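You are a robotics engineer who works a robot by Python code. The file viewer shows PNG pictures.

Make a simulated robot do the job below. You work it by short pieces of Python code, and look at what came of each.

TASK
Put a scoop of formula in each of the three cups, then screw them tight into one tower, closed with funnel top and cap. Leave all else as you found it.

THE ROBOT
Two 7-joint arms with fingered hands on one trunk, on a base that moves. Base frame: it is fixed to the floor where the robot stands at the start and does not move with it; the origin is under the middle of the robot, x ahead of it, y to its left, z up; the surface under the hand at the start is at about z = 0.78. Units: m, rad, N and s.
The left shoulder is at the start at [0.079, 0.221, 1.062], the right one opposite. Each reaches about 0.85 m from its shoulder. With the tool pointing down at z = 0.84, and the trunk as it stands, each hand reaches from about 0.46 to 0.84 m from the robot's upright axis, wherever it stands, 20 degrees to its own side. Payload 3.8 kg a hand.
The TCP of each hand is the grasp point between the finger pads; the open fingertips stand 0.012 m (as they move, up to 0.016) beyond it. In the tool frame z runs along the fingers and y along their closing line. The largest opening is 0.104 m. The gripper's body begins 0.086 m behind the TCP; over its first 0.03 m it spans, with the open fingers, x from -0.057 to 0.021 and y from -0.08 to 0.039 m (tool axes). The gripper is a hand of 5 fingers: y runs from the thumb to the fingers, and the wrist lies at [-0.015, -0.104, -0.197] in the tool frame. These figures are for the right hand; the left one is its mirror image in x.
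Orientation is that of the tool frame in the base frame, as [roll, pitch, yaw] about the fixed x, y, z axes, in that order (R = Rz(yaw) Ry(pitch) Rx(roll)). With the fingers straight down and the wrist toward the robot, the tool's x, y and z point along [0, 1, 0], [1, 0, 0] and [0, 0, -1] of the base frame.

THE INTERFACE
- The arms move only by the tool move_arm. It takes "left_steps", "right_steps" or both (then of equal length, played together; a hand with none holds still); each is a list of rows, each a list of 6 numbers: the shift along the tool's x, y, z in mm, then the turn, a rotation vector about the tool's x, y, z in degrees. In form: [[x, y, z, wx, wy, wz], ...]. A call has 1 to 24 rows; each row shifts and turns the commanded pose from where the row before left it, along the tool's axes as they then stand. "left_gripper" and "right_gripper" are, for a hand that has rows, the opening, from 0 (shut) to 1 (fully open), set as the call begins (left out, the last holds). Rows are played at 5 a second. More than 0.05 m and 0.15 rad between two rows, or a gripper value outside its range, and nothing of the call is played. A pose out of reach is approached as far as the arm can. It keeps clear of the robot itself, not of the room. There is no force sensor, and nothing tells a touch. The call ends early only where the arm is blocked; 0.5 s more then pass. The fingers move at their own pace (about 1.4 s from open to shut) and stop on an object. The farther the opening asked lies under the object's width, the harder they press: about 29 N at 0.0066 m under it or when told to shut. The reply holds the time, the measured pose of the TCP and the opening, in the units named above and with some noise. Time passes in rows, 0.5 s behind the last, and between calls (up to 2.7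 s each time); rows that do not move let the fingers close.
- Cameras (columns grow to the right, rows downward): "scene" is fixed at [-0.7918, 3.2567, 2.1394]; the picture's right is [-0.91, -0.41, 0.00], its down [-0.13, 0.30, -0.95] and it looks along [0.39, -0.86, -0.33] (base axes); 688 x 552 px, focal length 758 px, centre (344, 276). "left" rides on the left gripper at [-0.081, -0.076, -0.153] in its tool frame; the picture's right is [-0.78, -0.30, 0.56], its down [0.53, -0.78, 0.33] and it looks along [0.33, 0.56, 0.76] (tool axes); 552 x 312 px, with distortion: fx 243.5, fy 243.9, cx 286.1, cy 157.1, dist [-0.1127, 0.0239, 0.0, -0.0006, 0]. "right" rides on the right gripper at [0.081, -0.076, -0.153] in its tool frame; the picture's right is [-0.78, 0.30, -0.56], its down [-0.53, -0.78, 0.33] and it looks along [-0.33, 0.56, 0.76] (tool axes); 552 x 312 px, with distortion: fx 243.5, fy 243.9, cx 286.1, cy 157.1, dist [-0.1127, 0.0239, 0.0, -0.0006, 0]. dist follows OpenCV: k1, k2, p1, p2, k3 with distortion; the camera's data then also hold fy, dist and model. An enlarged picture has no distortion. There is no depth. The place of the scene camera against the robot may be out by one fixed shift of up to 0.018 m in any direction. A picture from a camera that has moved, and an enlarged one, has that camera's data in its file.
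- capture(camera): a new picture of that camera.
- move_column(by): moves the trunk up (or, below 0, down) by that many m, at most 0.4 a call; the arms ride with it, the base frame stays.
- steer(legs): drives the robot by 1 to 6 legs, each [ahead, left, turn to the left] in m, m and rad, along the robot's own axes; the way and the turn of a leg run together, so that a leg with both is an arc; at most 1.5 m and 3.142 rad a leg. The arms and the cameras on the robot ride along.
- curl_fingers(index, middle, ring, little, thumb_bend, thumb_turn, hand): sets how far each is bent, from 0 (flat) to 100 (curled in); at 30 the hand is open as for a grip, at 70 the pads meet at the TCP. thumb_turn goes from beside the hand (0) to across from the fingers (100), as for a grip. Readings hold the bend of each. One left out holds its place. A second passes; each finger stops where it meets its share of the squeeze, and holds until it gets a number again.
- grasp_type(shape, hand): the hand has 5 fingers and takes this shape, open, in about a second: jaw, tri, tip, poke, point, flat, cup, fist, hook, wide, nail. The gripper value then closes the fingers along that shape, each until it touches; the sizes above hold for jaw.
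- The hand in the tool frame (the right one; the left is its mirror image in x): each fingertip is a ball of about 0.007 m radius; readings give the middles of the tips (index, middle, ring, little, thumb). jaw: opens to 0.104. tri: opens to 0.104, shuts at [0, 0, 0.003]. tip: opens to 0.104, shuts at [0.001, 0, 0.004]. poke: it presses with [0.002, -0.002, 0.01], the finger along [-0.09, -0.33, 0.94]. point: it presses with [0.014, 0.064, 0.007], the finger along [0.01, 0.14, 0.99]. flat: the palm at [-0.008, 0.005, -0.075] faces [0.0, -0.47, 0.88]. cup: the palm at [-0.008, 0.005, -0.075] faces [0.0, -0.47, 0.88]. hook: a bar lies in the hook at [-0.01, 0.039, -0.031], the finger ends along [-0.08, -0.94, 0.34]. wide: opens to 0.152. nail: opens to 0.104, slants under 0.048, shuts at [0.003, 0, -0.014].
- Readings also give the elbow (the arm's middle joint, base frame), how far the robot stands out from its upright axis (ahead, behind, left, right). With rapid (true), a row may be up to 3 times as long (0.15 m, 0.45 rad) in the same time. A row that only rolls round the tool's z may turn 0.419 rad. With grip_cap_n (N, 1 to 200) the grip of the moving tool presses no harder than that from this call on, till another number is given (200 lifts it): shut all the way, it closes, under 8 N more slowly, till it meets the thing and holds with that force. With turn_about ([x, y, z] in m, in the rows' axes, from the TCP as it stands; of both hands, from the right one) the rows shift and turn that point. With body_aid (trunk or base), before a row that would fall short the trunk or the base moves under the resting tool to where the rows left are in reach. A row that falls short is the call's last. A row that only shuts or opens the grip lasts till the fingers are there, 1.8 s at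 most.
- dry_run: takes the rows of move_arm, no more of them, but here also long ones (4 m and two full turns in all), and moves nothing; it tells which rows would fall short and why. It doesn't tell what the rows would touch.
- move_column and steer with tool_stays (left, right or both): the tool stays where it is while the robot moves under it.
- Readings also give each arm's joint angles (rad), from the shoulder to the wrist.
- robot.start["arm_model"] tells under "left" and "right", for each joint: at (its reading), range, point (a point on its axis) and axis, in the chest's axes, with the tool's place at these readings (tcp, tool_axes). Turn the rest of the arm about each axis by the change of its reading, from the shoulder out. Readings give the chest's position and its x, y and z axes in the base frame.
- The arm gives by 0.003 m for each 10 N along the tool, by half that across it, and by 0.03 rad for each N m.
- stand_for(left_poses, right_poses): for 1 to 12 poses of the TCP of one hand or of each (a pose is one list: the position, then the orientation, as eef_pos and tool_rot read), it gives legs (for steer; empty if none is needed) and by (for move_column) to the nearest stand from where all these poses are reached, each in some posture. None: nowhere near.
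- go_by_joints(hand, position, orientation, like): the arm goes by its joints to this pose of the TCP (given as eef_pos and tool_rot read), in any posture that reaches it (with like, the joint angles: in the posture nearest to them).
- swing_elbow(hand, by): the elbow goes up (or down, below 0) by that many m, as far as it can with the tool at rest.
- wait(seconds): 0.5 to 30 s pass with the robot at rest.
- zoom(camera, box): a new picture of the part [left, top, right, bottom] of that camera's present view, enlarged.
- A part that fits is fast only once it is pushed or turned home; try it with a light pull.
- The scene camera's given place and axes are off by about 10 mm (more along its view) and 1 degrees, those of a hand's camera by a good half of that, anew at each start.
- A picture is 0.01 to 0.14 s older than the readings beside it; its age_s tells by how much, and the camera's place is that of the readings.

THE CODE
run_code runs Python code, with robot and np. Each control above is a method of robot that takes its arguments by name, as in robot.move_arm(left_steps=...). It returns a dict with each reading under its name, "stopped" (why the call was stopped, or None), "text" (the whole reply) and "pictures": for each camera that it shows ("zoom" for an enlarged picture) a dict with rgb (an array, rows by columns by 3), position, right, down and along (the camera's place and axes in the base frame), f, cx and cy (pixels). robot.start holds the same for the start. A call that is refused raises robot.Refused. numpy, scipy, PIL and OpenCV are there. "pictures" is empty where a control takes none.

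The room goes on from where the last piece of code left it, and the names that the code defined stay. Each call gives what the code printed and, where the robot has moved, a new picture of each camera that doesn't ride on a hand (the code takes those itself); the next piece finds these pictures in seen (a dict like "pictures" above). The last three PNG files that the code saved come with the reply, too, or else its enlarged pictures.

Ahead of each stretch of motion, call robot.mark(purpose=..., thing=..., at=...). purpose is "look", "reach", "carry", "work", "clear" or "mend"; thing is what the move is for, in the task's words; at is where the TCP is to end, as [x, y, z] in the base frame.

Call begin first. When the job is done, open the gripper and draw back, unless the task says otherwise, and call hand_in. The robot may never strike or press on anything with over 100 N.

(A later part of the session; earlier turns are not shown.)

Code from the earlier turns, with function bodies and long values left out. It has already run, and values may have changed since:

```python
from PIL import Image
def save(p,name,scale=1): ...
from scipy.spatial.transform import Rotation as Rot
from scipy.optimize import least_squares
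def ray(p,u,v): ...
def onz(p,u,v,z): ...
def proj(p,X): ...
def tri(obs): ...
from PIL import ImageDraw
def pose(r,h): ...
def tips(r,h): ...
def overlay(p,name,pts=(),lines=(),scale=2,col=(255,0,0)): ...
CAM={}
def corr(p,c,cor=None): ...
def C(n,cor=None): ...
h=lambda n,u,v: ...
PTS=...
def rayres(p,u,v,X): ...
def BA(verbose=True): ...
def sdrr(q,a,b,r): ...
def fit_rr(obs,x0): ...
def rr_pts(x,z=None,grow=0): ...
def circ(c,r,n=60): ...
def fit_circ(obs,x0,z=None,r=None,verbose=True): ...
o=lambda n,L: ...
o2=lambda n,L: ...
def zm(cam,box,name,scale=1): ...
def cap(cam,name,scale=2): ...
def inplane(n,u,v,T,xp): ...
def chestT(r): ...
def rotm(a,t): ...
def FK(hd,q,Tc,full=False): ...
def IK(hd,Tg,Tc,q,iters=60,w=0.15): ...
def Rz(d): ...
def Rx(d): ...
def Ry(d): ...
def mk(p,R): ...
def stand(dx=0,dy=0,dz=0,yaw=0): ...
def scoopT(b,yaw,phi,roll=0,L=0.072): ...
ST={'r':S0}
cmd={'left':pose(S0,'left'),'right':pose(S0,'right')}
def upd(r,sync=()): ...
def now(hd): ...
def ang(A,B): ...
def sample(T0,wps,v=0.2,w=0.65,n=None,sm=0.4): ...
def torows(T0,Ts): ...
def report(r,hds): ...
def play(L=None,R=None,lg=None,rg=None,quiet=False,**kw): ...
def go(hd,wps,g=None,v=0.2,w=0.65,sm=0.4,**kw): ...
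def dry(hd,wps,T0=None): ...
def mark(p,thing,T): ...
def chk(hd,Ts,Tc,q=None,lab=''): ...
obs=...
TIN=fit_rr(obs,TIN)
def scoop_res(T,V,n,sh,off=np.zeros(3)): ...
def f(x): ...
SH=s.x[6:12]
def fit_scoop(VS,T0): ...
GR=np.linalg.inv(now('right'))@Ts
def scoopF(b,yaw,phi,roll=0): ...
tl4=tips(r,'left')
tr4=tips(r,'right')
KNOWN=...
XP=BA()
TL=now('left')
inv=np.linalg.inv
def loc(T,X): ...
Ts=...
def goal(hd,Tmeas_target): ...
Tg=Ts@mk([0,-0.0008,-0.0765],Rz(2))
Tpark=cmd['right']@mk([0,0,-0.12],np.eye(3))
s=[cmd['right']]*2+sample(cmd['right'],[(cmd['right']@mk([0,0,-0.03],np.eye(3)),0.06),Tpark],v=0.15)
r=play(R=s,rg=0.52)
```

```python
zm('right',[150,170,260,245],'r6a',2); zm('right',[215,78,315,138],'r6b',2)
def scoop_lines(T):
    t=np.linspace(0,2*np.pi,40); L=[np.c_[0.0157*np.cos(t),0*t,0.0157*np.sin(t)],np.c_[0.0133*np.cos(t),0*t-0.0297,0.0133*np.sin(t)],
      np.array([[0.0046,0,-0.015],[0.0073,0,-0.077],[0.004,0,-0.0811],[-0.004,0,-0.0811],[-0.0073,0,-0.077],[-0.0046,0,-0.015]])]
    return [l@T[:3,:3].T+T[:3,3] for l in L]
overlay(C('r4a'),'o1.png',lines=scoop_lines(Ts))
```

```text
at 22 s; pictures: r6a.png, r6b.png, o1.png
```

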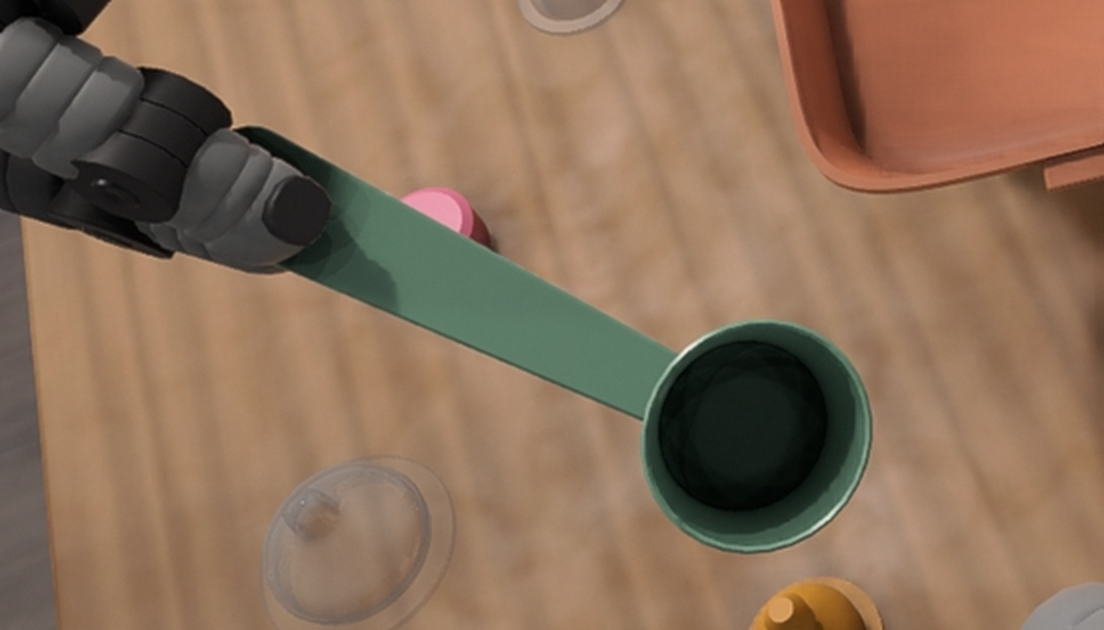

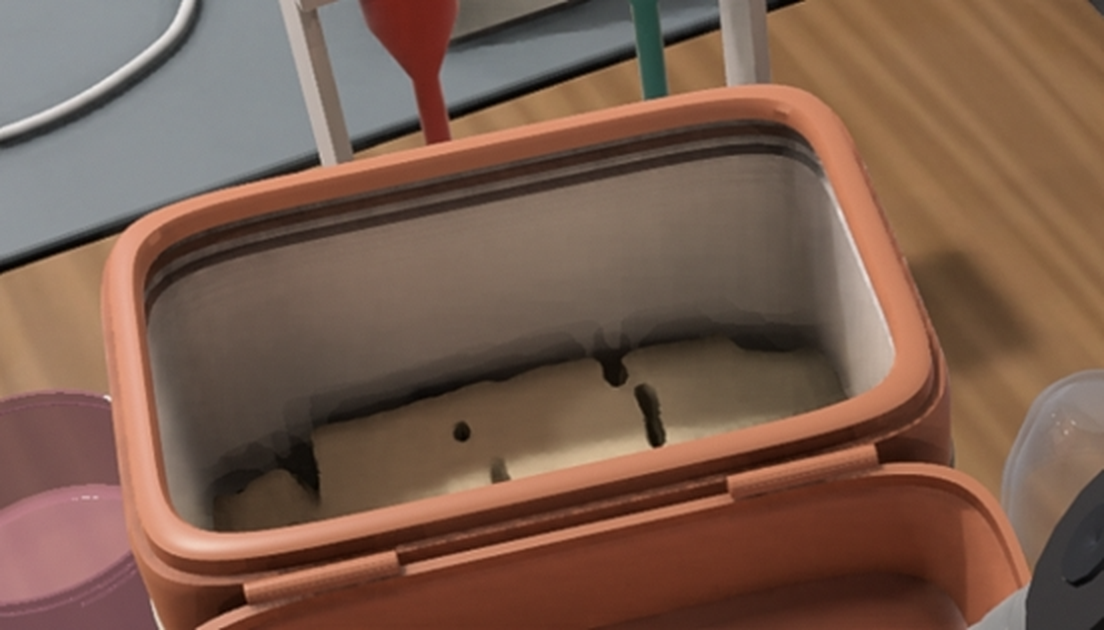

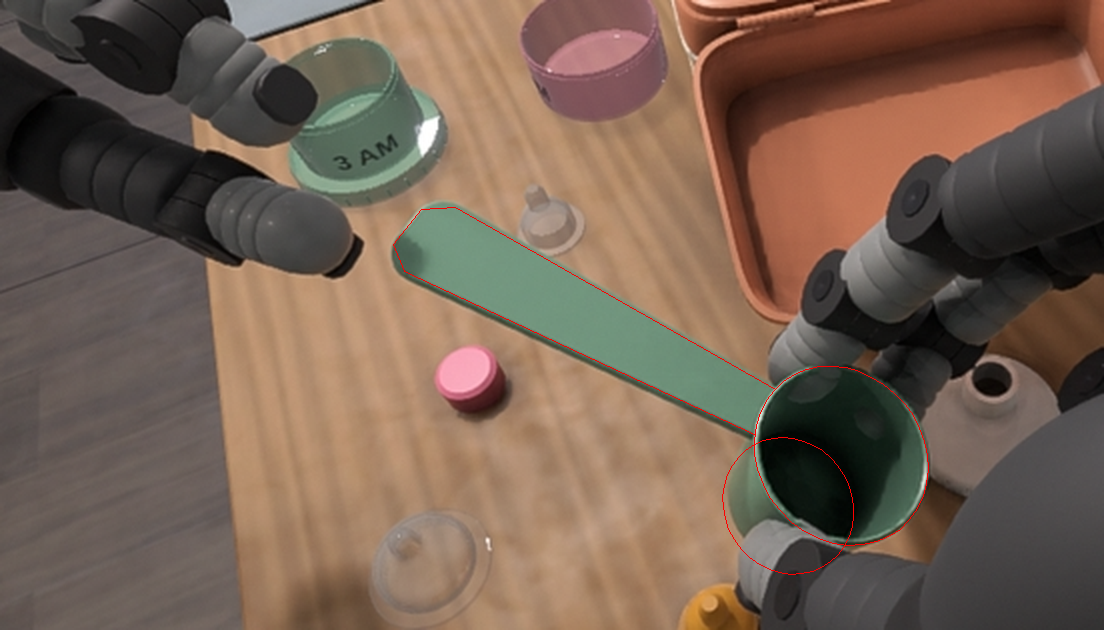

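```python
from scipy.spatial import ConvexHull
tt_=np.linspace(0,2*np.pi,48,endpoint=False)
BOWL=np.r_[np.c_[0.0157*np.cos(tt_),0*tt_,0.0157*np.sin(tt_)],np.c_[0.0133*np.cos(tt_),0*tt_-0.0285,0.0133*np.sin(tt_)],np.c_[0.012*np.cos(tt_),0*tt_-0.0297,0.012*np.sin(tt_)]]
def sil_res(T,n,pts,s,off=np.zeros(3)):
    p=C(n); p['position']=p['position']+off; X=BOWL@T[:3,:3].T+T[:3,3]; q=proj(p,X); H=ConvexHull(q)
    mmpp=np.linalg.norm(T[:3,3]-p['position'])/p['f']
    return np.array([(H.equations[:,:2]@np.array([u/s,v/s])+H.equations[:,2]).max()*mmpp/0.0003 for u,v in pts])
def fit_scoop(VS,T0,pin=None):
    def f(x):
        T=T0@mk(x[:3],Rot.from_rotvec(x[3:6]).as_matrix()); r=[x[6:]/0.001,x[:3]/0.05,x[3:6]/1.0]
        for i,n in enumerate(VS):
            r.append(scoop_res(T,VS[n],n,SH,x[6+3*i:9+3*i]))
            if 'sil' in VS[n]: r.append(sil_res(T,n,VS[n]['sil'],VS[n]['s'],x[6+3*i:9+3*i]))
        if pin is not None: r.append((loc(T,pin[0])-pin[1])/pin[2])
        return np.concatenate(r)
    s=least_squares(f,np.zeros(6+3*len(VS)),x_scale=0.01,loss='soft_l1'); print('rms',np.sqrt(np.mean(s.fun**2)),'offs',s.x[6:])
    return T0@mk(s.x[:3],Rot.from_rotvec(s.x[3:6]).as_matrix())
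TL=now('left'); tl=tips(ST['r'],'left'); pc=(tl[0]+tl[4])/2
Ts=fit_scoop({'r6a':dict(rim=[(643,430),(675,357),(765,320),(840,350),(872,425),(838,515),(750,552),(672,515)],j1=(679,352),j2=(642,418),s=2),
 'l6a':dict(sil=[(478,375),(490,470),(505,575),(560,594),(620,594),(690,580),(692,470),(685,360),(650,346),(600,341)],s=2),
 's6':dict(sil=[(218,290),(219,350),(250,373),(285,365),(235,283),(287,345)],s=1)},Ts,pin=(pc,np.array([0,-0.0013,-0.072]),np.array([0.004,0.001,0.004])))
GL=inv(TL)@Ts; print(GL,Rot.from_matrix(GL[:3,:3]).as_rotvec(degrees=True),'pinch in scoop',loc(Ts,pc))
overlay(C('l6a'),'o1.png',lines=scoop_lines(Ts)); overlay(C('r6a'),'o2.png',lines=scoop_lines(Ts))
obs+=o2('r4b',[(146,272),(165,243),(300,207),(500,163),(700,130),(750,138),(820,230),(880,325),(860,352),(700,392),(450,445),(250,478),(205,463),(170,370)])
obs+=o2('r6b',[(144,290),(170,247),(400,188),(600,143),(760,118),(805,140),(850,240),(896,355),(875,388),(650,447),(400,503),(230,534),(180,520),(155,400)])
TIN=fit_rr(obs,TIN)
print('L only'); fit_rr([q for q in obs if CAM[q[0]]!='right'],TIN); print('R only'); fit_rr([q for q in obs if CAM[q[0]]!='left'],TIN)
print(tri([(C('r6b'),461/2,432/2),(C('l1a'),377/2,536/2)]),tri([(C('r6b'),650/2,412/2),(C('l1a'),382/2,431/2)]))
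```

```text
rms 0.7570084464526075 offs [-0.0013 -0.0007 -0.0003  0.0026  0.0008 -0.0002 -0.0001 -0.0002  0.0005]
[[ 0.9603 -0.2772  0.0302  0.0024]
 [ 0.2788  0.9556 -0.095  -0.0052]
 [-0.0025  0.0997  0.995   0.072 ]
 [ 0.      0.      0.      1.    ]] [ 5.6608  0.9522 16.1685] pinch in scoop [-0.0014 -0.0013 -0.0693]
[ 0.7218  0.2729  0.9641 -0.2444  0.0692  0.0458  0.017 ] [ 0.2 -1.1 -2.  -3.5 -4.7 -2.8 -0.   0.9  1.2  0.  -1.   0.4  0.   0.5 -0.4  0.1  0.8  1.   0.6 -0.5 -1.9 -2.4 -1.2  0.2 -0.1 -0.3  2.2  1.8  0.2
  0.2  1.   1.2  0.6  1.1  0.  -0.2 -0.2  0.9 -0.6  0.1 -1.9 -3.8 -1.8 -3.5 -2.6 -1.8  0.   0.1  0.   0.4 -0.1  0.2  0.3  0.8  1.7  1.7  2.9  2.5
  0.7  0.2  0.6 -1.5 -3.5 -3.1 -2.5  0.2  1. ]
L only
[ 0.723   0.2726  0.9634 -0.248   0.0691  0.0462  0.0164] [-0.5 -1.1 -2.  -3.3 -4.1 -2.2  0.1  1.   1.3 -0.6 -1.9 -0.4  0.3  0.4 -0.3  0.3  0.1  0.5  0.2 -0.9 -1.9 -2.  -1.   0.1  0.  -0.1  1.9  1.6 -0.2
 -0.7  0.3  0.7  0.2  1.1  0.4  0.5  0.4  1.  -0.6]
R only
[ 0.7221  0.2746  0.9629 -0.2463  0.0694  0.0444  0.0152] [ 0.  -0.  -0.8 -1.1 -1.7  0.2  0.2 -0.4 -0.1 -2.2 -2.4 -1.  -0.3 -1.8 -2.1 -0.  -2.  -1.9 -1.2  0.7  1.1  1.6  2.1  0.7 -0.1 -0.2  0.6  1.9  3.
  4.3  3.2  0.8  0.3  0.8 -0.8 -1.6 -1.1 -1.5  0.2  0.8]
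(array([0.7167, 0.3121, 0.9039]), [0.0003, 0.0003]) (array([0.7555, 0.2952, 0.9036]), [0.0009, 0.0009])
at 22 s; pictures: o1.png, o2.png
```

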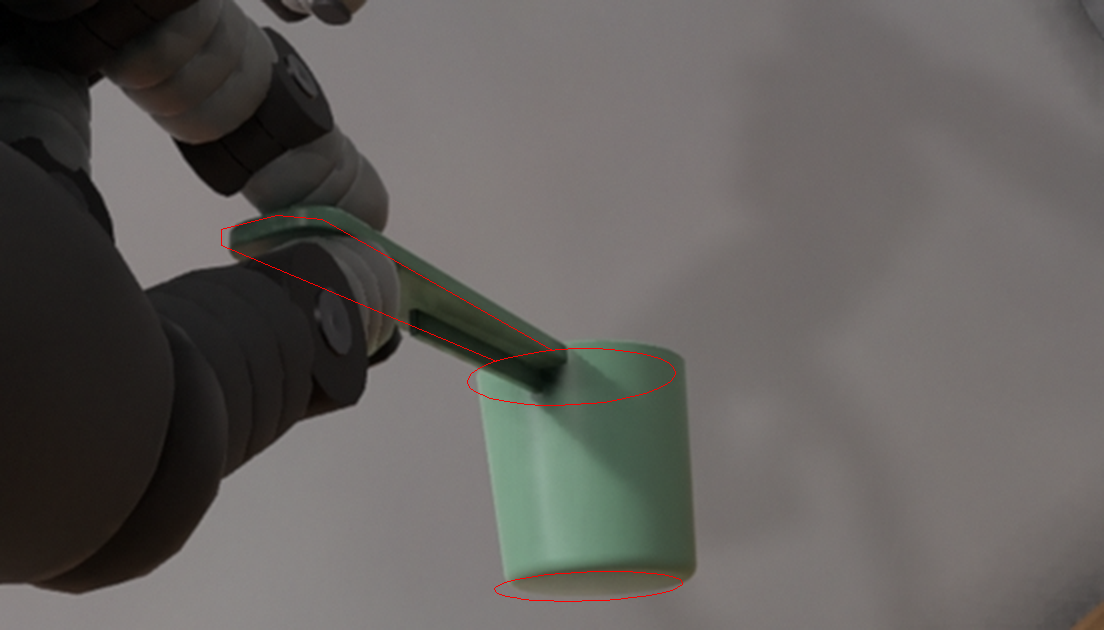

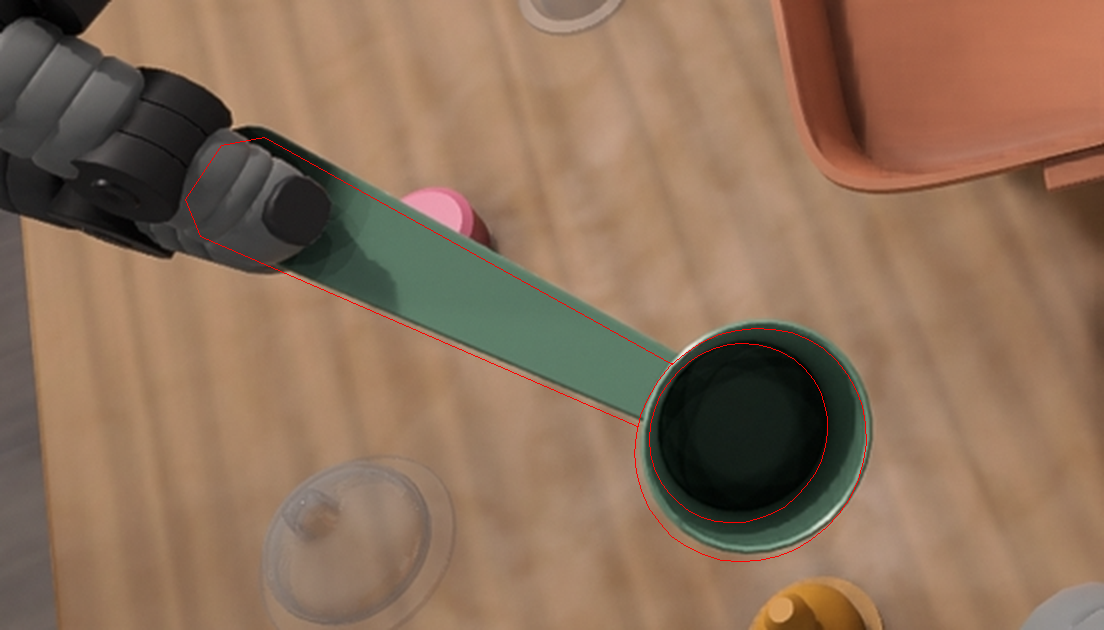

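```python
TL=now('left')
print('idx DIP',inplane('l6a',297/2,75/2,TL,-0.009),loc(TL,tri([(C('l6a'),297/2,75/2),(C('r6a'),102/2,185/2)])[0]))
print('thumb IP',inplane('l6a',333/2,320/2,TL,-0.009))
def hand_spheres(hd,kind='tip',half=0.0):
    """spheres in the tool frame; half = half the opening"""
    S=[]
    def seg(a,b,ra,rb,n=4):
        for t in np.linspace(0,1,n): S.append(list(np.array(a)*(1-t)+np.array(b)*t)+[ra*(1-t)+rb*t])
    k=half/0.052
    def finger(x,dz=0):
        tip=(x,0.007+half,0.004+dz); dip=(x,0.020+k*0.034,-0.012-0.006*k+dz); pip=(x,0.029+k*0.016,-0.036-0.004*k+dz*0.7); mcp=(x,0.028,-0.075+dz*0.3)
        seg(tip,dip,0.007,0.008); seg(dip,pip,0.008,0.009); seg(pip,mcp,0.009,0.011)
    def curled(x,dz=0):
        pip=(x,0.016,-0.031+dz); dip=(x,-0.007,-0.038+dz); seg((x,0.028,-0.075+dz*0.3),pip,0.011,0.009); seg(pip,dip,0.009,0.008); seg(dip,(x,-0.004,-0.058+dz),0.008,0.007,3)
    if kind=='tip': finger(0.002); curled(-0.012); curled(-0.028,-0.004); curled(-0.043,-0.015)
    elif kind=='tri': finger(0.009); finger(-0.009); curled(-0.028,-0.004); curled(-0.043,-0.015)
    else: finger(0.006); finger(-0.011); finger(-0.028,-0.004); finger(-0.043,-0.019)
    tip=(0,-0.007-half,0.003); ip=(0.001,-0.020-k*0.032,-0.016); mcp=(0.003,-0.029-k*0.014,-0.050); cmc=(0.003,-0.028-0.004*k,-0.085)
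    seg(tip,ip,0.0075,0.0095); seg(ip,mcp,0.0095,0.012); seg(mcp,cmc,0.013,0.019)
    for x in (0.008,-0.016,-0.042): seg((x,0.022,-0.082),(x*0.6-0.006,-0.03,-0.112),0.015,0.02)
    seg((-0.015,-0.045,-0.122),(-0.015,-0.075,-0.16),0.036,0.036,3); S.append([-0.015,-0.104,-0.197,0.043])
    seg((0.02,-0.07,-0.15),(0.081,-0.076,-0.153),0.009,0.009); S.append([0.086,-0.083,-0.163,0.02])
    S=np.array(S)
    if hd=='left': S[:,0]*=-1
    return S
def draw_spheres(p,name,T,S,scale=2):
    im=Image.fromarray(p['rgb']).resize((p['rgb'].shape[1]*scale,p['rgb'].shape[0]*scale),Image.LANCZOS); d=ImageDraw.Draw(im)
    X=S[:,:3]@T[:3,:3].T+T[:3,3]; q=proj(p,X)*scale; dep=(X-p['position'])@p['along']
    for (u,v),dd,rr in zip(q,dep,S[:,3]):
        if dd>0.03: a=rr/dd*p['f']*scale; d.ellipse([u-a,v-a,u+a,v+a],outline=(255,0,0))
    im.save(name)
SL=hand_spheres('left','tip')
zm('right',[0,100,190,230],'r6c',2)
draw_spheres(C('r6c'),'o1.png',TL,SL)
def sd_rr(Q,a,b,r):
    d=np.abs(Q)-np.array([a-r,b-r]); return np.linalg.norm(np.maximum(d,0),axis=1)+np.minimum(d.max(1),0)-r
def tinuv(X): return (X[:,:2]-TIN[:2])@np.array([[np.cos(TIN[3]),-np.sin(TIN[3])],[np.sin(TIN[3]),np.cos(TIN[3])]])
def d_tin(X):
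    Q=tinuv(X); s=sd_rr(Q,*TIN[4:7]); a=np.abs(s-0.005)-0.005; b=X[:,2]-TIN[2]
    d1=np.hypot(np.maximum(a,0),np.maximum(b,0))+np.minimum(np.maximum(a,b),0)
    # open lid: slab on the right side
    s2=sd_rr(Q-np.array([0,-0.112]),0.078,0.058,0.02); top=0.958+np.clip(Q[:,1]+0.06,-0.11,0)*0.2; b2=np.maximum(X[:,2]-top,top-0.035-X[:,2])
    d2=np.hypot(np.maximum(s2,0),np.maximum(b2,0))+np.minimum(np.maximum(s2,b2),0)
    return np.minimum(d1,d2)
YT=np.degrees(TIN[3])
def tinS(u,v,z,phi,roll=0,dyaw=0):
    return scoopF(list(TIN[:2]+Rz(YT)[:2,:2]@[u,v])+[z],YT+dyaw,phi,roll)
def clr(T,S,fn):
    X=S[:,:3]@T[:3,:3].T+T[:3,3]; d=fn(X)-S[:,3]; i=d.argmin(); return d[i],i
for v in [-0.015,0]:
  print('v',v)
  for u,z in [(-0.036,0.918),(-0.018,0.893),(0.005,0.883),(0.03,0.883),(0.044,0.893),(0.047,0.905),(0.048,0.92),(0.048,0.95)]:
    print(u,z,[(ph,int(round(1000*clr(tinS(u,v,z,ph)@inv(GL),SL,d_tin)[0]))) for ph in [105,95,85,75,65,55,45,35,25]])
```

```text
idx DIP [-0.009   0.0194 -0.0031] [-0.0118  0.0151 -0.0122]
thumb IP [-0.009  -0.0148 -0.0128]
v -0.015
-0.036 0.918 [(105, 28), (95, 29), (85, 21), (75, 12), (65, 5), (55, -1), (45, 0), (35, 3), (25, 10)]
-0.018 0.893 [(105, 19), (95, 18), (85, 16), (75, 1), (65, -12), (55, -10), (45, -10), (35, -12), (25, -8)]
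0.005 0.883 [(105, 13), (95, 15), (85, 14), (75, 12), (65, -6), (55, -13), (45, -12), (35, -12), (25, -13)]
0.03 0.883 [(105, -7), (95, 7), (85, 14), (75, 13), (65, 10), (55, -10), (45, -14), (35, -15), (25, -14)]
0.044 0.893 [(105, -9), (95, 2), (85, 14), (75, 15), (65, 13), (55, 4), (45, -18), (35, -17), (25, -14)]
0.047 0.905 [(105, -1), (95, 7), (85, 17), (75, 20), (65, 16), (55, 13), (45, -6), (35, -14), (25, -17)]
0.048 0.92 [(105, 14), (95, 19), (85, 26), (75, 27), (65, 24), (55, 18), (45, 6), (35, -13), (25, -18)]
0.048 0.95 [(105, 44), (95, 48), (85, 52), (75, 50), (65, 45), (55, 39), (45, 30), (35, 14), (25, -7)]
v 0
-0.036 0.918 [(105, 41), (95, 31), (85, 21), (75, 12), (65, 5), (55, -1), (45, 0), (35, 3), (25, 10)]
-0.018 0.893 [(105, 27), (95, 30), (85, 16), (75, 1), (65, -12), (55, -10), (45, -10), (35, -12), (25, -8)]
0.005 0.883 [(105, 13), (95, 21), (85, 21), (75, 12), (65, -6), (55, -13), (45, -12), (35, -12), (25, -13)]
0.03 0.883 [(105, -7), (95, 7), (85, 21), (75, 19), (65, 10), (55, -10), (45, -14), (35, -15), (25, -14)]
0.044 0.893 [(105, -9), (95, 2), (85, 14), (75, 27), (65, 22), (55, 4), (45, -18), (35, -17), (25, -14)]
0.047 0.905 [(105, -1), (95, 7), (85, 17), (75, 28), (65, 30), (55, 15), (45, -6), (35, -14), (25, -17)]
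0.048 0.92 [(105, 14), (95, 19), (85, 26), (75, 34), (65, 36), (55, 28), (45, 6), (35, -13), (25, -18)]
0.048 0.95 [(105, 44), (95, 48), (85, 52), (75, 56), (65, 55), (55, 49), (45, 35), (35, 14), (25, -7)]
at 22 s; pictures: r6c.png, o1.png
```

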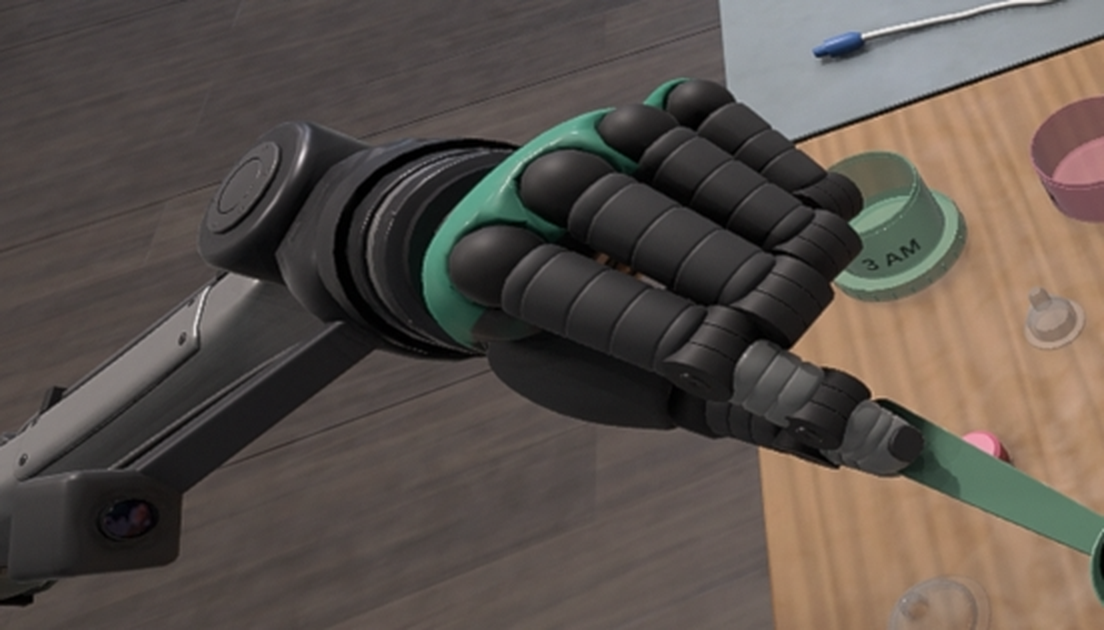

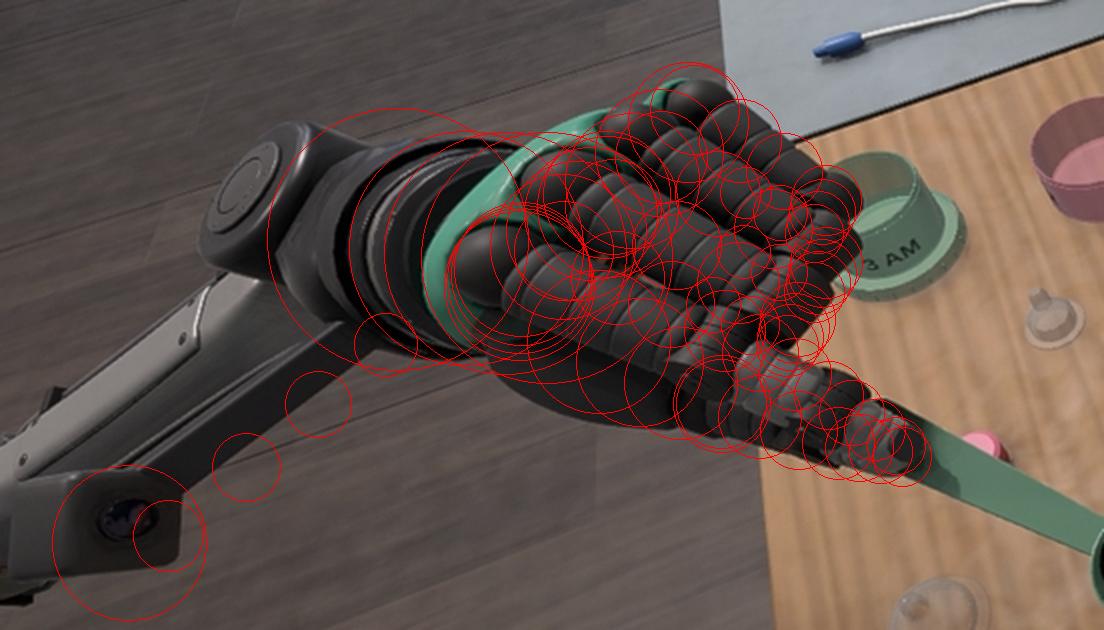

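```python
def bowl_gap(S):
    X=BOWL@S[:3,:3].T+S[:3,3]; return -sd_rr(tinuv(X),*TIN[4:7]).max()
for dy,v in [(0,0),(0,-0.012),(-15,-0.015),(-22,-0.02),(15,0.015),(22,0.02),(8,0.008)]:
    out=[]
    for z in [0.884,0.893,0.905,0.918,0.935,0.96,0.99]:
        best=None
        for ph in range(90,5,-1):
            u=0.055
            while bowl_gap(tinS(u,v,z,ph,0,dy))<0.008 and u>0: u-=0.001
            if clr(tinS(u,v,z,ph,0,dy)@inv(GL),SL,d_tin)[0]<0.005: break
            best=(ph,round(u,3))
        out.append((z,)+best)
    print(dy,v,out)
```

```text
Traceback (most recent call last):
  File "code35", line 13, in <module>
    out.append((z,)+best)
               ~~~~^~~~~
TypeError: can only concatenate tuple (not "NoneType") to tuple
at 22 s; pictures: none, as the robot has not moved
```

```python
for dy,v in [(0,0),(0,-0.012),(-15,-0.015),(-22,-0.02),(15,0.015),(22,0.02),(8,0.008)]:
    out=[]
    for z in [0.884,0.893,0.905,0.918,0.935,0.96,0.99]:
        best=(0,0)
        for ph in range(72,5,-1):
            u=0.055
            while bowl_gap(tinS(u,v,z,ph,0,dy))<0.008 and u>0: u-=0.001
            if clr(tinS(u,v,z,ph,0,dy)@inv(GL),SL,d_tin)[0]<0.005: break
            best=(ph,round(u,3))
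        out.append((z,)+best)
    print(dy,v,out)
```

```text
0 0 [(0.884, 59, 0.053), (0.893, 54, 0.051), (0.905, 50, 0.051), (0.918, 45, 0.05), (0.935, 38, 0.048), (0.96, 26, 0.047), (0.99, 12, 0.045)]
0 -0.012 [(0.884, 56, 0.052), (0.893, 54, 0.051), (0.905, 50, 0.051), (0.918, 45, 0.05), (0.935, 38, 0.048), (0.96, 26, 0.047), (0.99, 12, 0.045)]
-15 -0.015 [(0.884, 60, 0.052), (0.893, 54, 0.051), (0.905, 50, 0.05), (0.918, 45, 0.049), (0.935, 38, 0.048), (0.96, 26, 0.046), (0.99, 12, 0.045)]
-22 -0.02 [(0.884, 60, 0.051), (0.893, 54, 0.05), (0.905, 49, 0.049), (0.918, 44, 0.049), (0.935, 38, 0.048), (0.96, 26, 0.046), (0.99, 12, 0.045)]
15 0.015 [(0.884, 55, 0.051), (0.893, 52, 0.05), (0.905, 49, 0.05), (0.918, 44, 0.049), (0.935, 37, 0.048), (0.96, 26, 0.046), (0.99, 13, 0.045)]
22 0.02 [(0.884, 57, 0.051), (0.893, 53, 0.05), (0.905, 49, 0.049), (0.918, 44, 0.049), (0.935, 37, 0.048), (0.96, 26, 0.046), (0.99, 13, 0.045)]
8 0.008 [(0.884, 56, 0.052), (0.893, 53, 0.051), (0.905, 50, 0.05), (0.918, 45, 0.049), (0.935, 38, 0.048), (0.96, 26, 0.047), (0.99, 12, 0.045)]
at 22 s; pictures: none, as the robot has not moved
```

```python
def dig(v,z0=0.884,dy=0,v2=None):
    v2=v if v2 is None else v2
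    K=[(-0.033,z0+0.036,100),(-0.019,z0+0.012,94),(0.004,z0,84),(0.028,z0,70),(0.043,z0+0.008,60),(0.047,0.906,53),(0.047,0.92,47),(0.046,0.94,38),(0.045,0.965,27),(0.043,0.995,18)]
    return [tinS(u,v+(v2-v)*np.clip((u+0.033)/0.08,0,1),z,ph,0,dy) for u,z,ph in K]
D=[S@inv(GL) for S in dig(-0.012)]
Tover=tinS(-0.033,-0.012,0.965,98)@inv(GL)
Tmid=tinS(-0.05,-0.03,1.01,80,0,-5)@inv(GL)
dry('left',[Tmid,Tover]+D)
s=sample(cmd['left'],[Tmid,(Tover,0.12)])
print(len(s),[int(1000*clr(T,SL,d_tin)[0]) for T in s],[int(1000*(d_tin(BOWL@(T@GL)[:3,:3].T+(T@GL)[:3,3]).min())) for T in s])
print([int(1000*clr(T,SL,d_tin)[0]) for T in sample(Tover,D,v=0.04,w=0.35)])
```

```text
left dry: every row is in reach
left fingertips at the last pose, as now bent (base frame): [[0.697, 0.266, 1.022], [0.637, 0.288, 1.025], [0.633, 0.306, 1.02], [0.63, 0.318, 1.017], [0.693, 0.266, 1.01]]
14 [137, 132, 127, 123, 119, 115, 110, 104, 102, 100, 92, 80, 72, 69] [96, 82, 67, 57, 50, 44, 38, 32, 25, 24, 16, 3, 3, 5]
[67, 61, 54, 48, 41, 36, 30, 26, 24, 21, 19, 17, 17, 16, 15, 15, 14, 13, 13, 11, 9, 9, 9, 10, 11, 12, 14, 18, 21, 23]
at 22 s; pictures: scene
```

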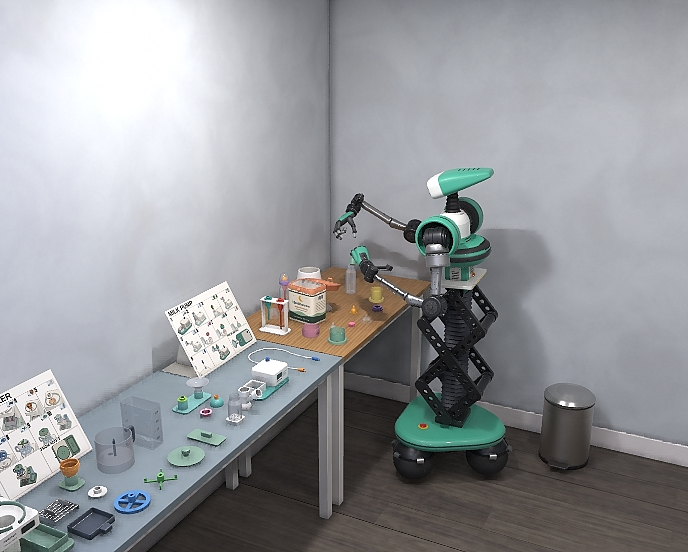

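```python
Tover=tinS(-0.025,-0.012,0.975,98)@inv(GL)
Tmid=tinS(-0.03,-0.025,1.02,85,0,-5)@inv(GL)
s=sample(cmd['left'],[Tmid,(Tover,0.12)])
print(len(s),[int(1000*(d_tin(BOWL@(T@GL)[:3,:3].T+(T@GL)[:3,3]).min())) for T in s])
mark('carry','scoop',Tover)
r=play(L=s)
print(r['left_fingertips'])
cap('left','l7'); zm('left',[215,110,440,290],'l7a',2); zm('right',[150,10,320,140],'r7a',2)
```

```text
14 [96, 83, 68, 59, 54, 49, 44, 38, 33, 36, 33, 22, 14, 13]
left t 24.9 pos [0.7015 0.2658 1.0467] err mm [-1.2  1.2 -0. ] rot err [ 0.2 -0.  -0.1] w 0.0007 q [ 0.87  0.45 -0.29  1.53  0.46 -1.62  0.26] elb [0.33 0.34 1.07]
[[-0.0027, 0.0042, 0.0036], [0.008, -0.0017, -0.0583], [0.0257, -0.0039, -0.0657], [0.0375, -0.0049, -0.0714], [0.0001, -0.0052, 0.0019]]
at 25 s; pictures: scene, l7.png, l7a.png, r7a.png
```

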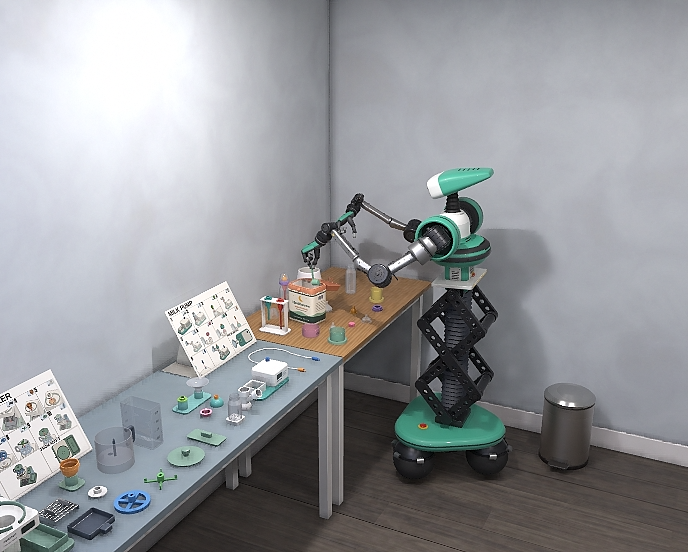

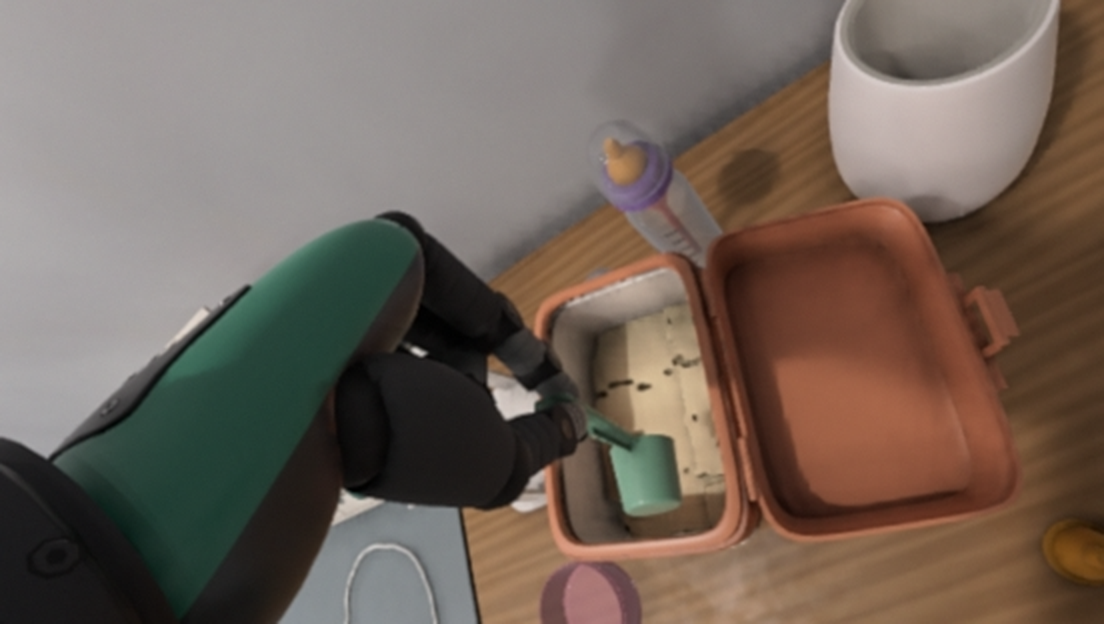

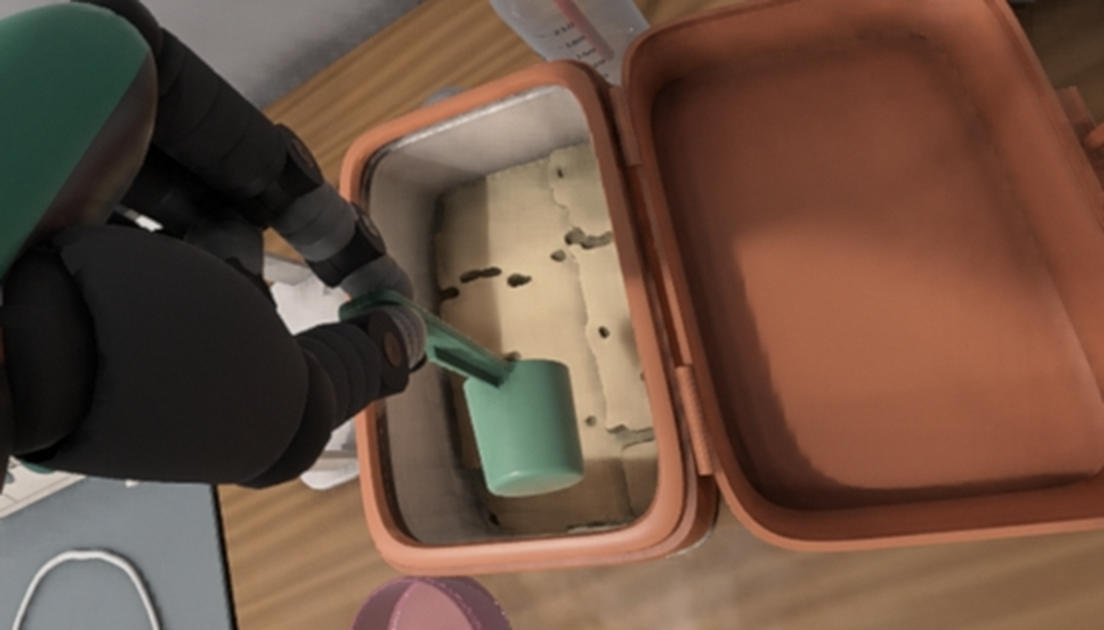

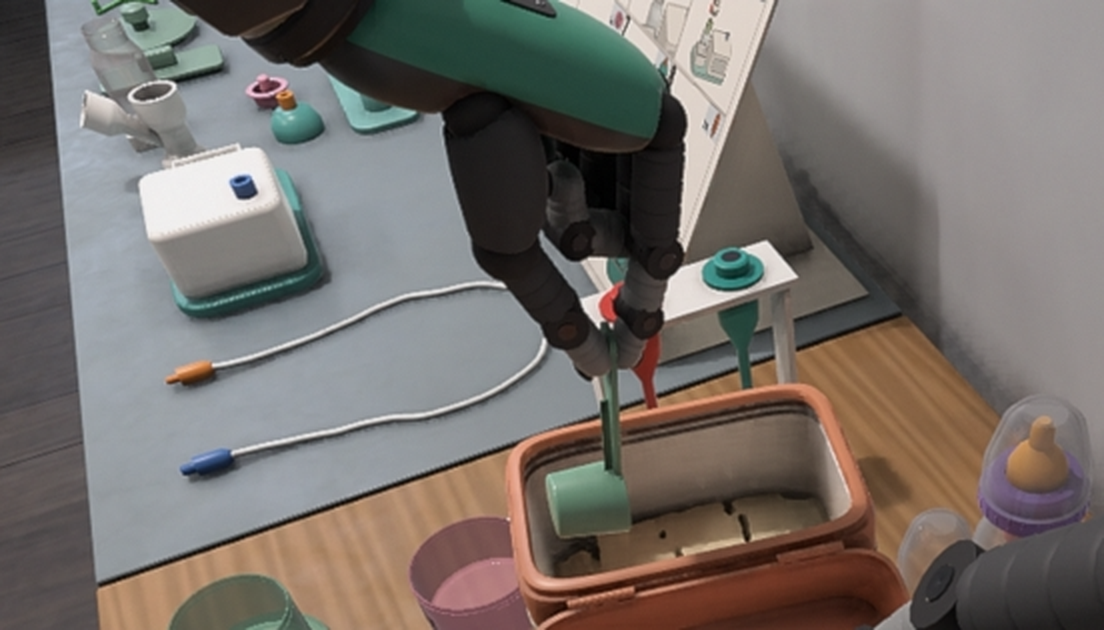

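```python
TL=now('left'); tl=tips(ST['r'],'left'); pc=(tl[0]+tl[4])/2
Ts=fit_scoop({'l7a':dict(sil=[(464,385),(475,440),(488,489),(520,496),(560,490),(582,477),(576,420),(569,366),(535,360)],s=2),
 'r7a':dict(sil=[(546,485),(552,520),(563,536),(600,535),(631,527),(628,490),(555,472),(590,465)],s=2)},TL@GL,pin=(pc,np.array([-0.0014,-0.0013,-0.0693]),np.array([0.002,0.001,0.002])))
G2=inv(TL)@Ts; print(G2[:3,3],Rot.from_matrix(G2[:3,:3]).as_rotvec(degrees=True),'pinch in scoop',loc(Ts,pc))
overlay(C('l7a'),'o1.png',lines=scoop_lines(TL@GL)+[rr_pts(TIN),rr_pts(TIN,0.902,0.002)]); overlay(C('r7a'),'o2.png',lines=scoop_lines(TL@GL)+[rr_pts(TIN),rr_pts(TIN,0.902,0.002)])
for a,b in [((558,256),(474,387)),((518,280),(427,425)),((603,332),(526,438)),((561,173),(477,301)),((512,357),(415,505))]:
    X,e=tri([(C('l7a'),a[0]/2,a[1]/2),(C('l1a'),b[0]/2,b[1]/2)]); print(X,tinuv(X[None])[0],e)
```

```text
rms 0.6586443628911923 offs [-0.0003 -0.0003  0.0001 -0.0004  0.0004 -0.0002]
[ 0.0011 -0.0076  0.0705] [ 8.1052  0.5247 10.2772] pinch in scoop [-0.0013 -0.0022 -0.0681]
[0.7476 0.2623 0.9   ] [ 0.0276 -0.004 ] [0.0005, 0.0005]
[0.7464 0.2815 0.9009] [0.0218 0.0143] [0.0006, 0.0006]
[0.7114 0.2571 0.9043] [-0.0063 -0.0179] [0.0008, 0.0008]
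[0.7784 0.2464 0.9012] [ 0.0613 -0.012 ] [0.0004, 0.0004]
[0.7193 0.2966 0.9016] [-0.0082  0.0224] [0.0, 0.0]
at 25 s; pictures: o1.png, o2.png
```

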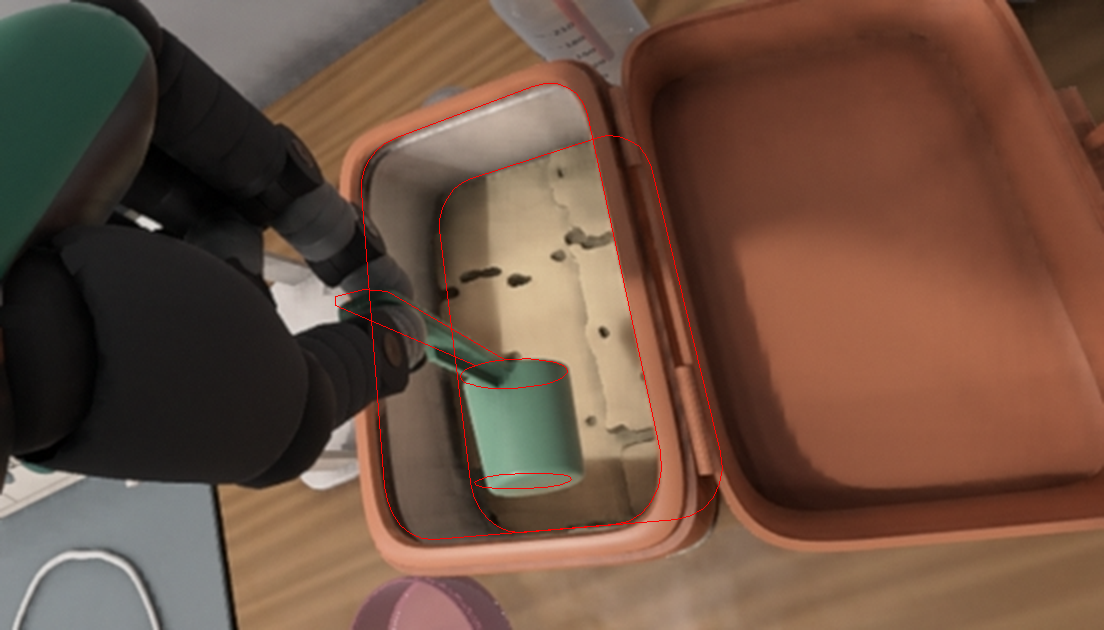

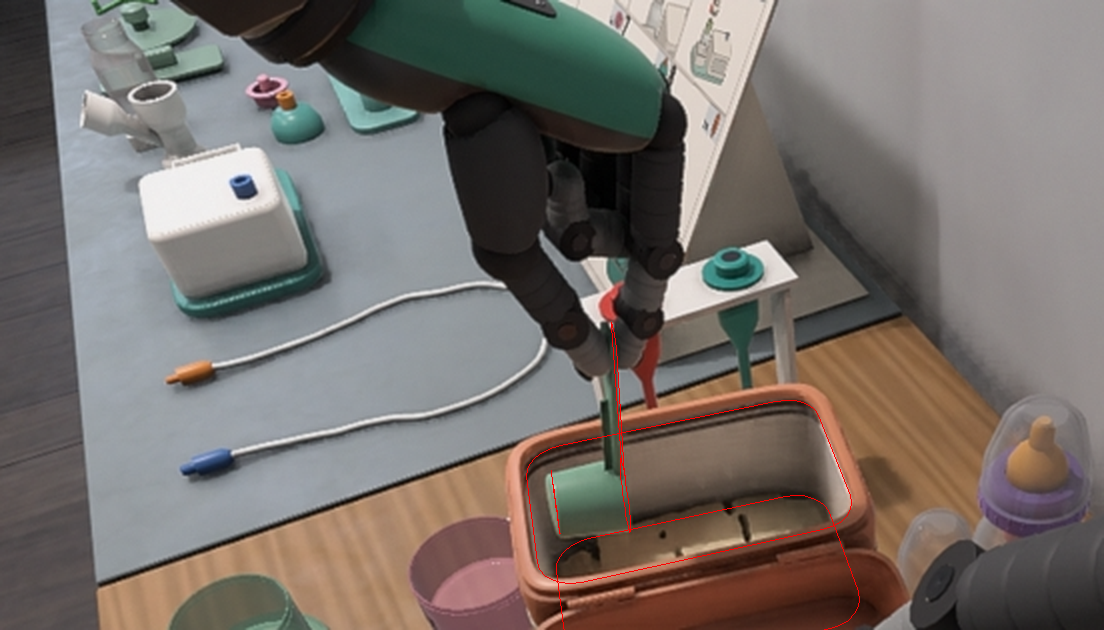

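```python
GL=G2.copy()
def dig(v,z0=0.884,dy=0,v2=None):
    v2=v if v2 is None else v2
    K=[(-0.027,z0+0.037,99),(-0.016,z0+0.013,94),(0.005,z0,84),(0.028,z0,70),(0.043,z0+0.008,60),(0.047,0.906,53),(0.047,0.92,47),(0.046,0.94,38),(0.045,0.965,27),(0.043,0.995,18)]
    return [tinS(u,v+(v2-v)*np.clip((u+0.027)/0.074,0,1),z,ph,0,dy) for u,z,ph in K]
D=[S@inv(GL) for S in dig(-0.012)]
mark('work','scoop of formula',D[2])
r=go('left',[(D[0],0.09),D[1],D[2]],v=0.035,w=0.3)
print(r['left_fingertips'])
zm('left',[215,110,440,290],'l8a',2); zm('right',[190,50,320,135],'r8a',2)
TL=now('left')
overlay(C('l8a'),'l8a.png',lines=scoop_lines(TL@GL)); overlay(C('r8a'),'r8a.png',lines=scoop_lines(TL@GL))
```

```text
left t 27.7 pos [0.714  0.2632 0.9563] err mm [-0.3  0.8  2.1] rot err [-0.   0.  -0.1] w 0.0004 q [ 0.52  0.48 -0.2   1.63  0.46 -1.09  0.18] elb [0.26 0.35 1.01]
[[-0.0008, 0.0057, 0.0044], [0.008, -0.0017, -0.0583], [0.0257, -0.0039, -0.0657], [0.0375, -0.0049, -0.0714], [-0.0006, -0.0051, 0.0024]]
at 30 s; pictures: scene, l8a.png, r8a.png
```

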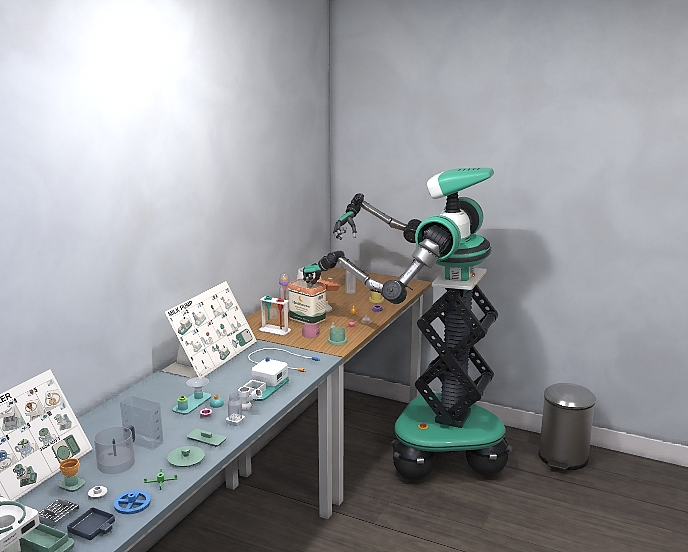

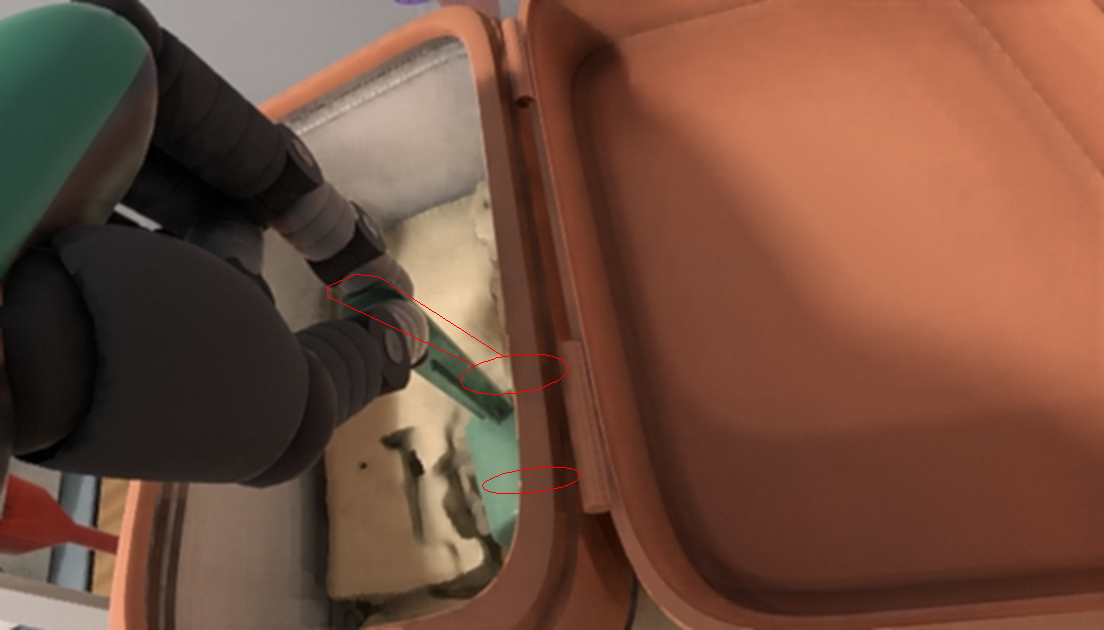

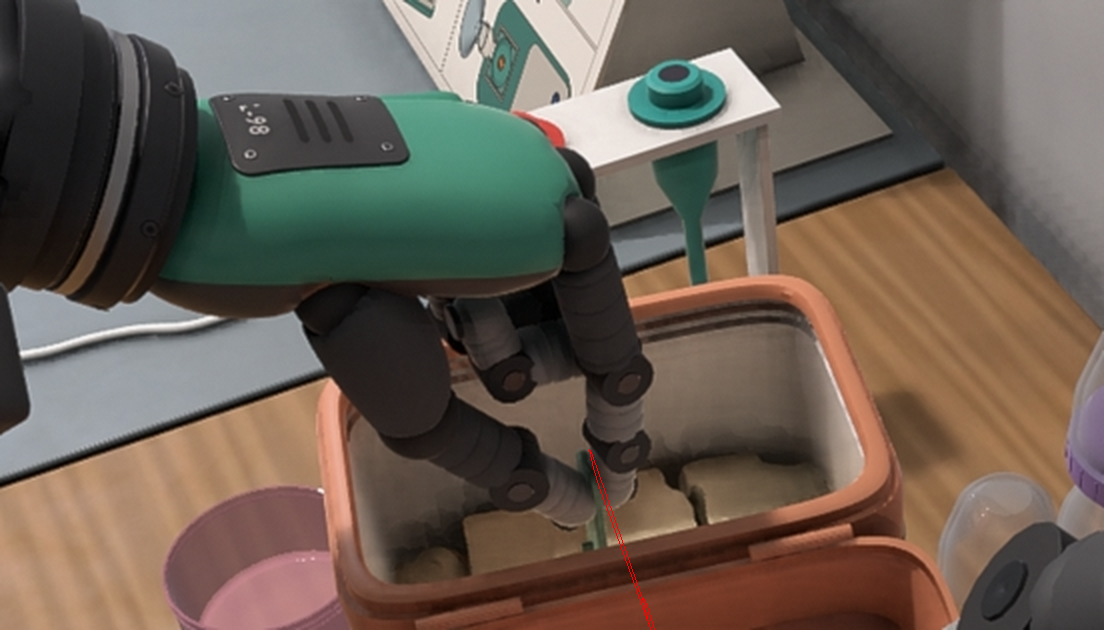

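```python
mark('work','scoop of formula',D[6])
r=go('left',D[3:7],v=0.035,w=0.3)
print(r['left_fingertips'])
zm('left',[215,110,440,290],'l9a',2); zm('right',[190,50,320,135],'r9a',2); zm('scene',[285,250,350,305],'s9',1)
TL=now('left')
overlay(C('l9a'),'l9a.png',lines=scoop_lines(TL@GL)); overlay(C('r9a'),'r9a.png',lines=scoop_lines(TL@GL))
```

```text
left t 33.1 pos [0.7148 0.2624 0.9712] err mm [-1.1  0.4  1. ] rot err [0.  0.1 0. ] w 0.0006 q [ 0.16  0.44 -0.08  1.71  0.45 -0.24  0.14] elb [0.18 0.34 0.98]
[[-0.0008, 0.0057, 0.0044], [0.008, -0.0017, -0.0583], [0.0257, -0.0039, -0.0657], [0.0375, -0.0049, -0.0714], [-0.0001, -0.0047, 0.0015]]
at 36 s; pictures: scene, s9.png, l9a.png, r9a.png
```

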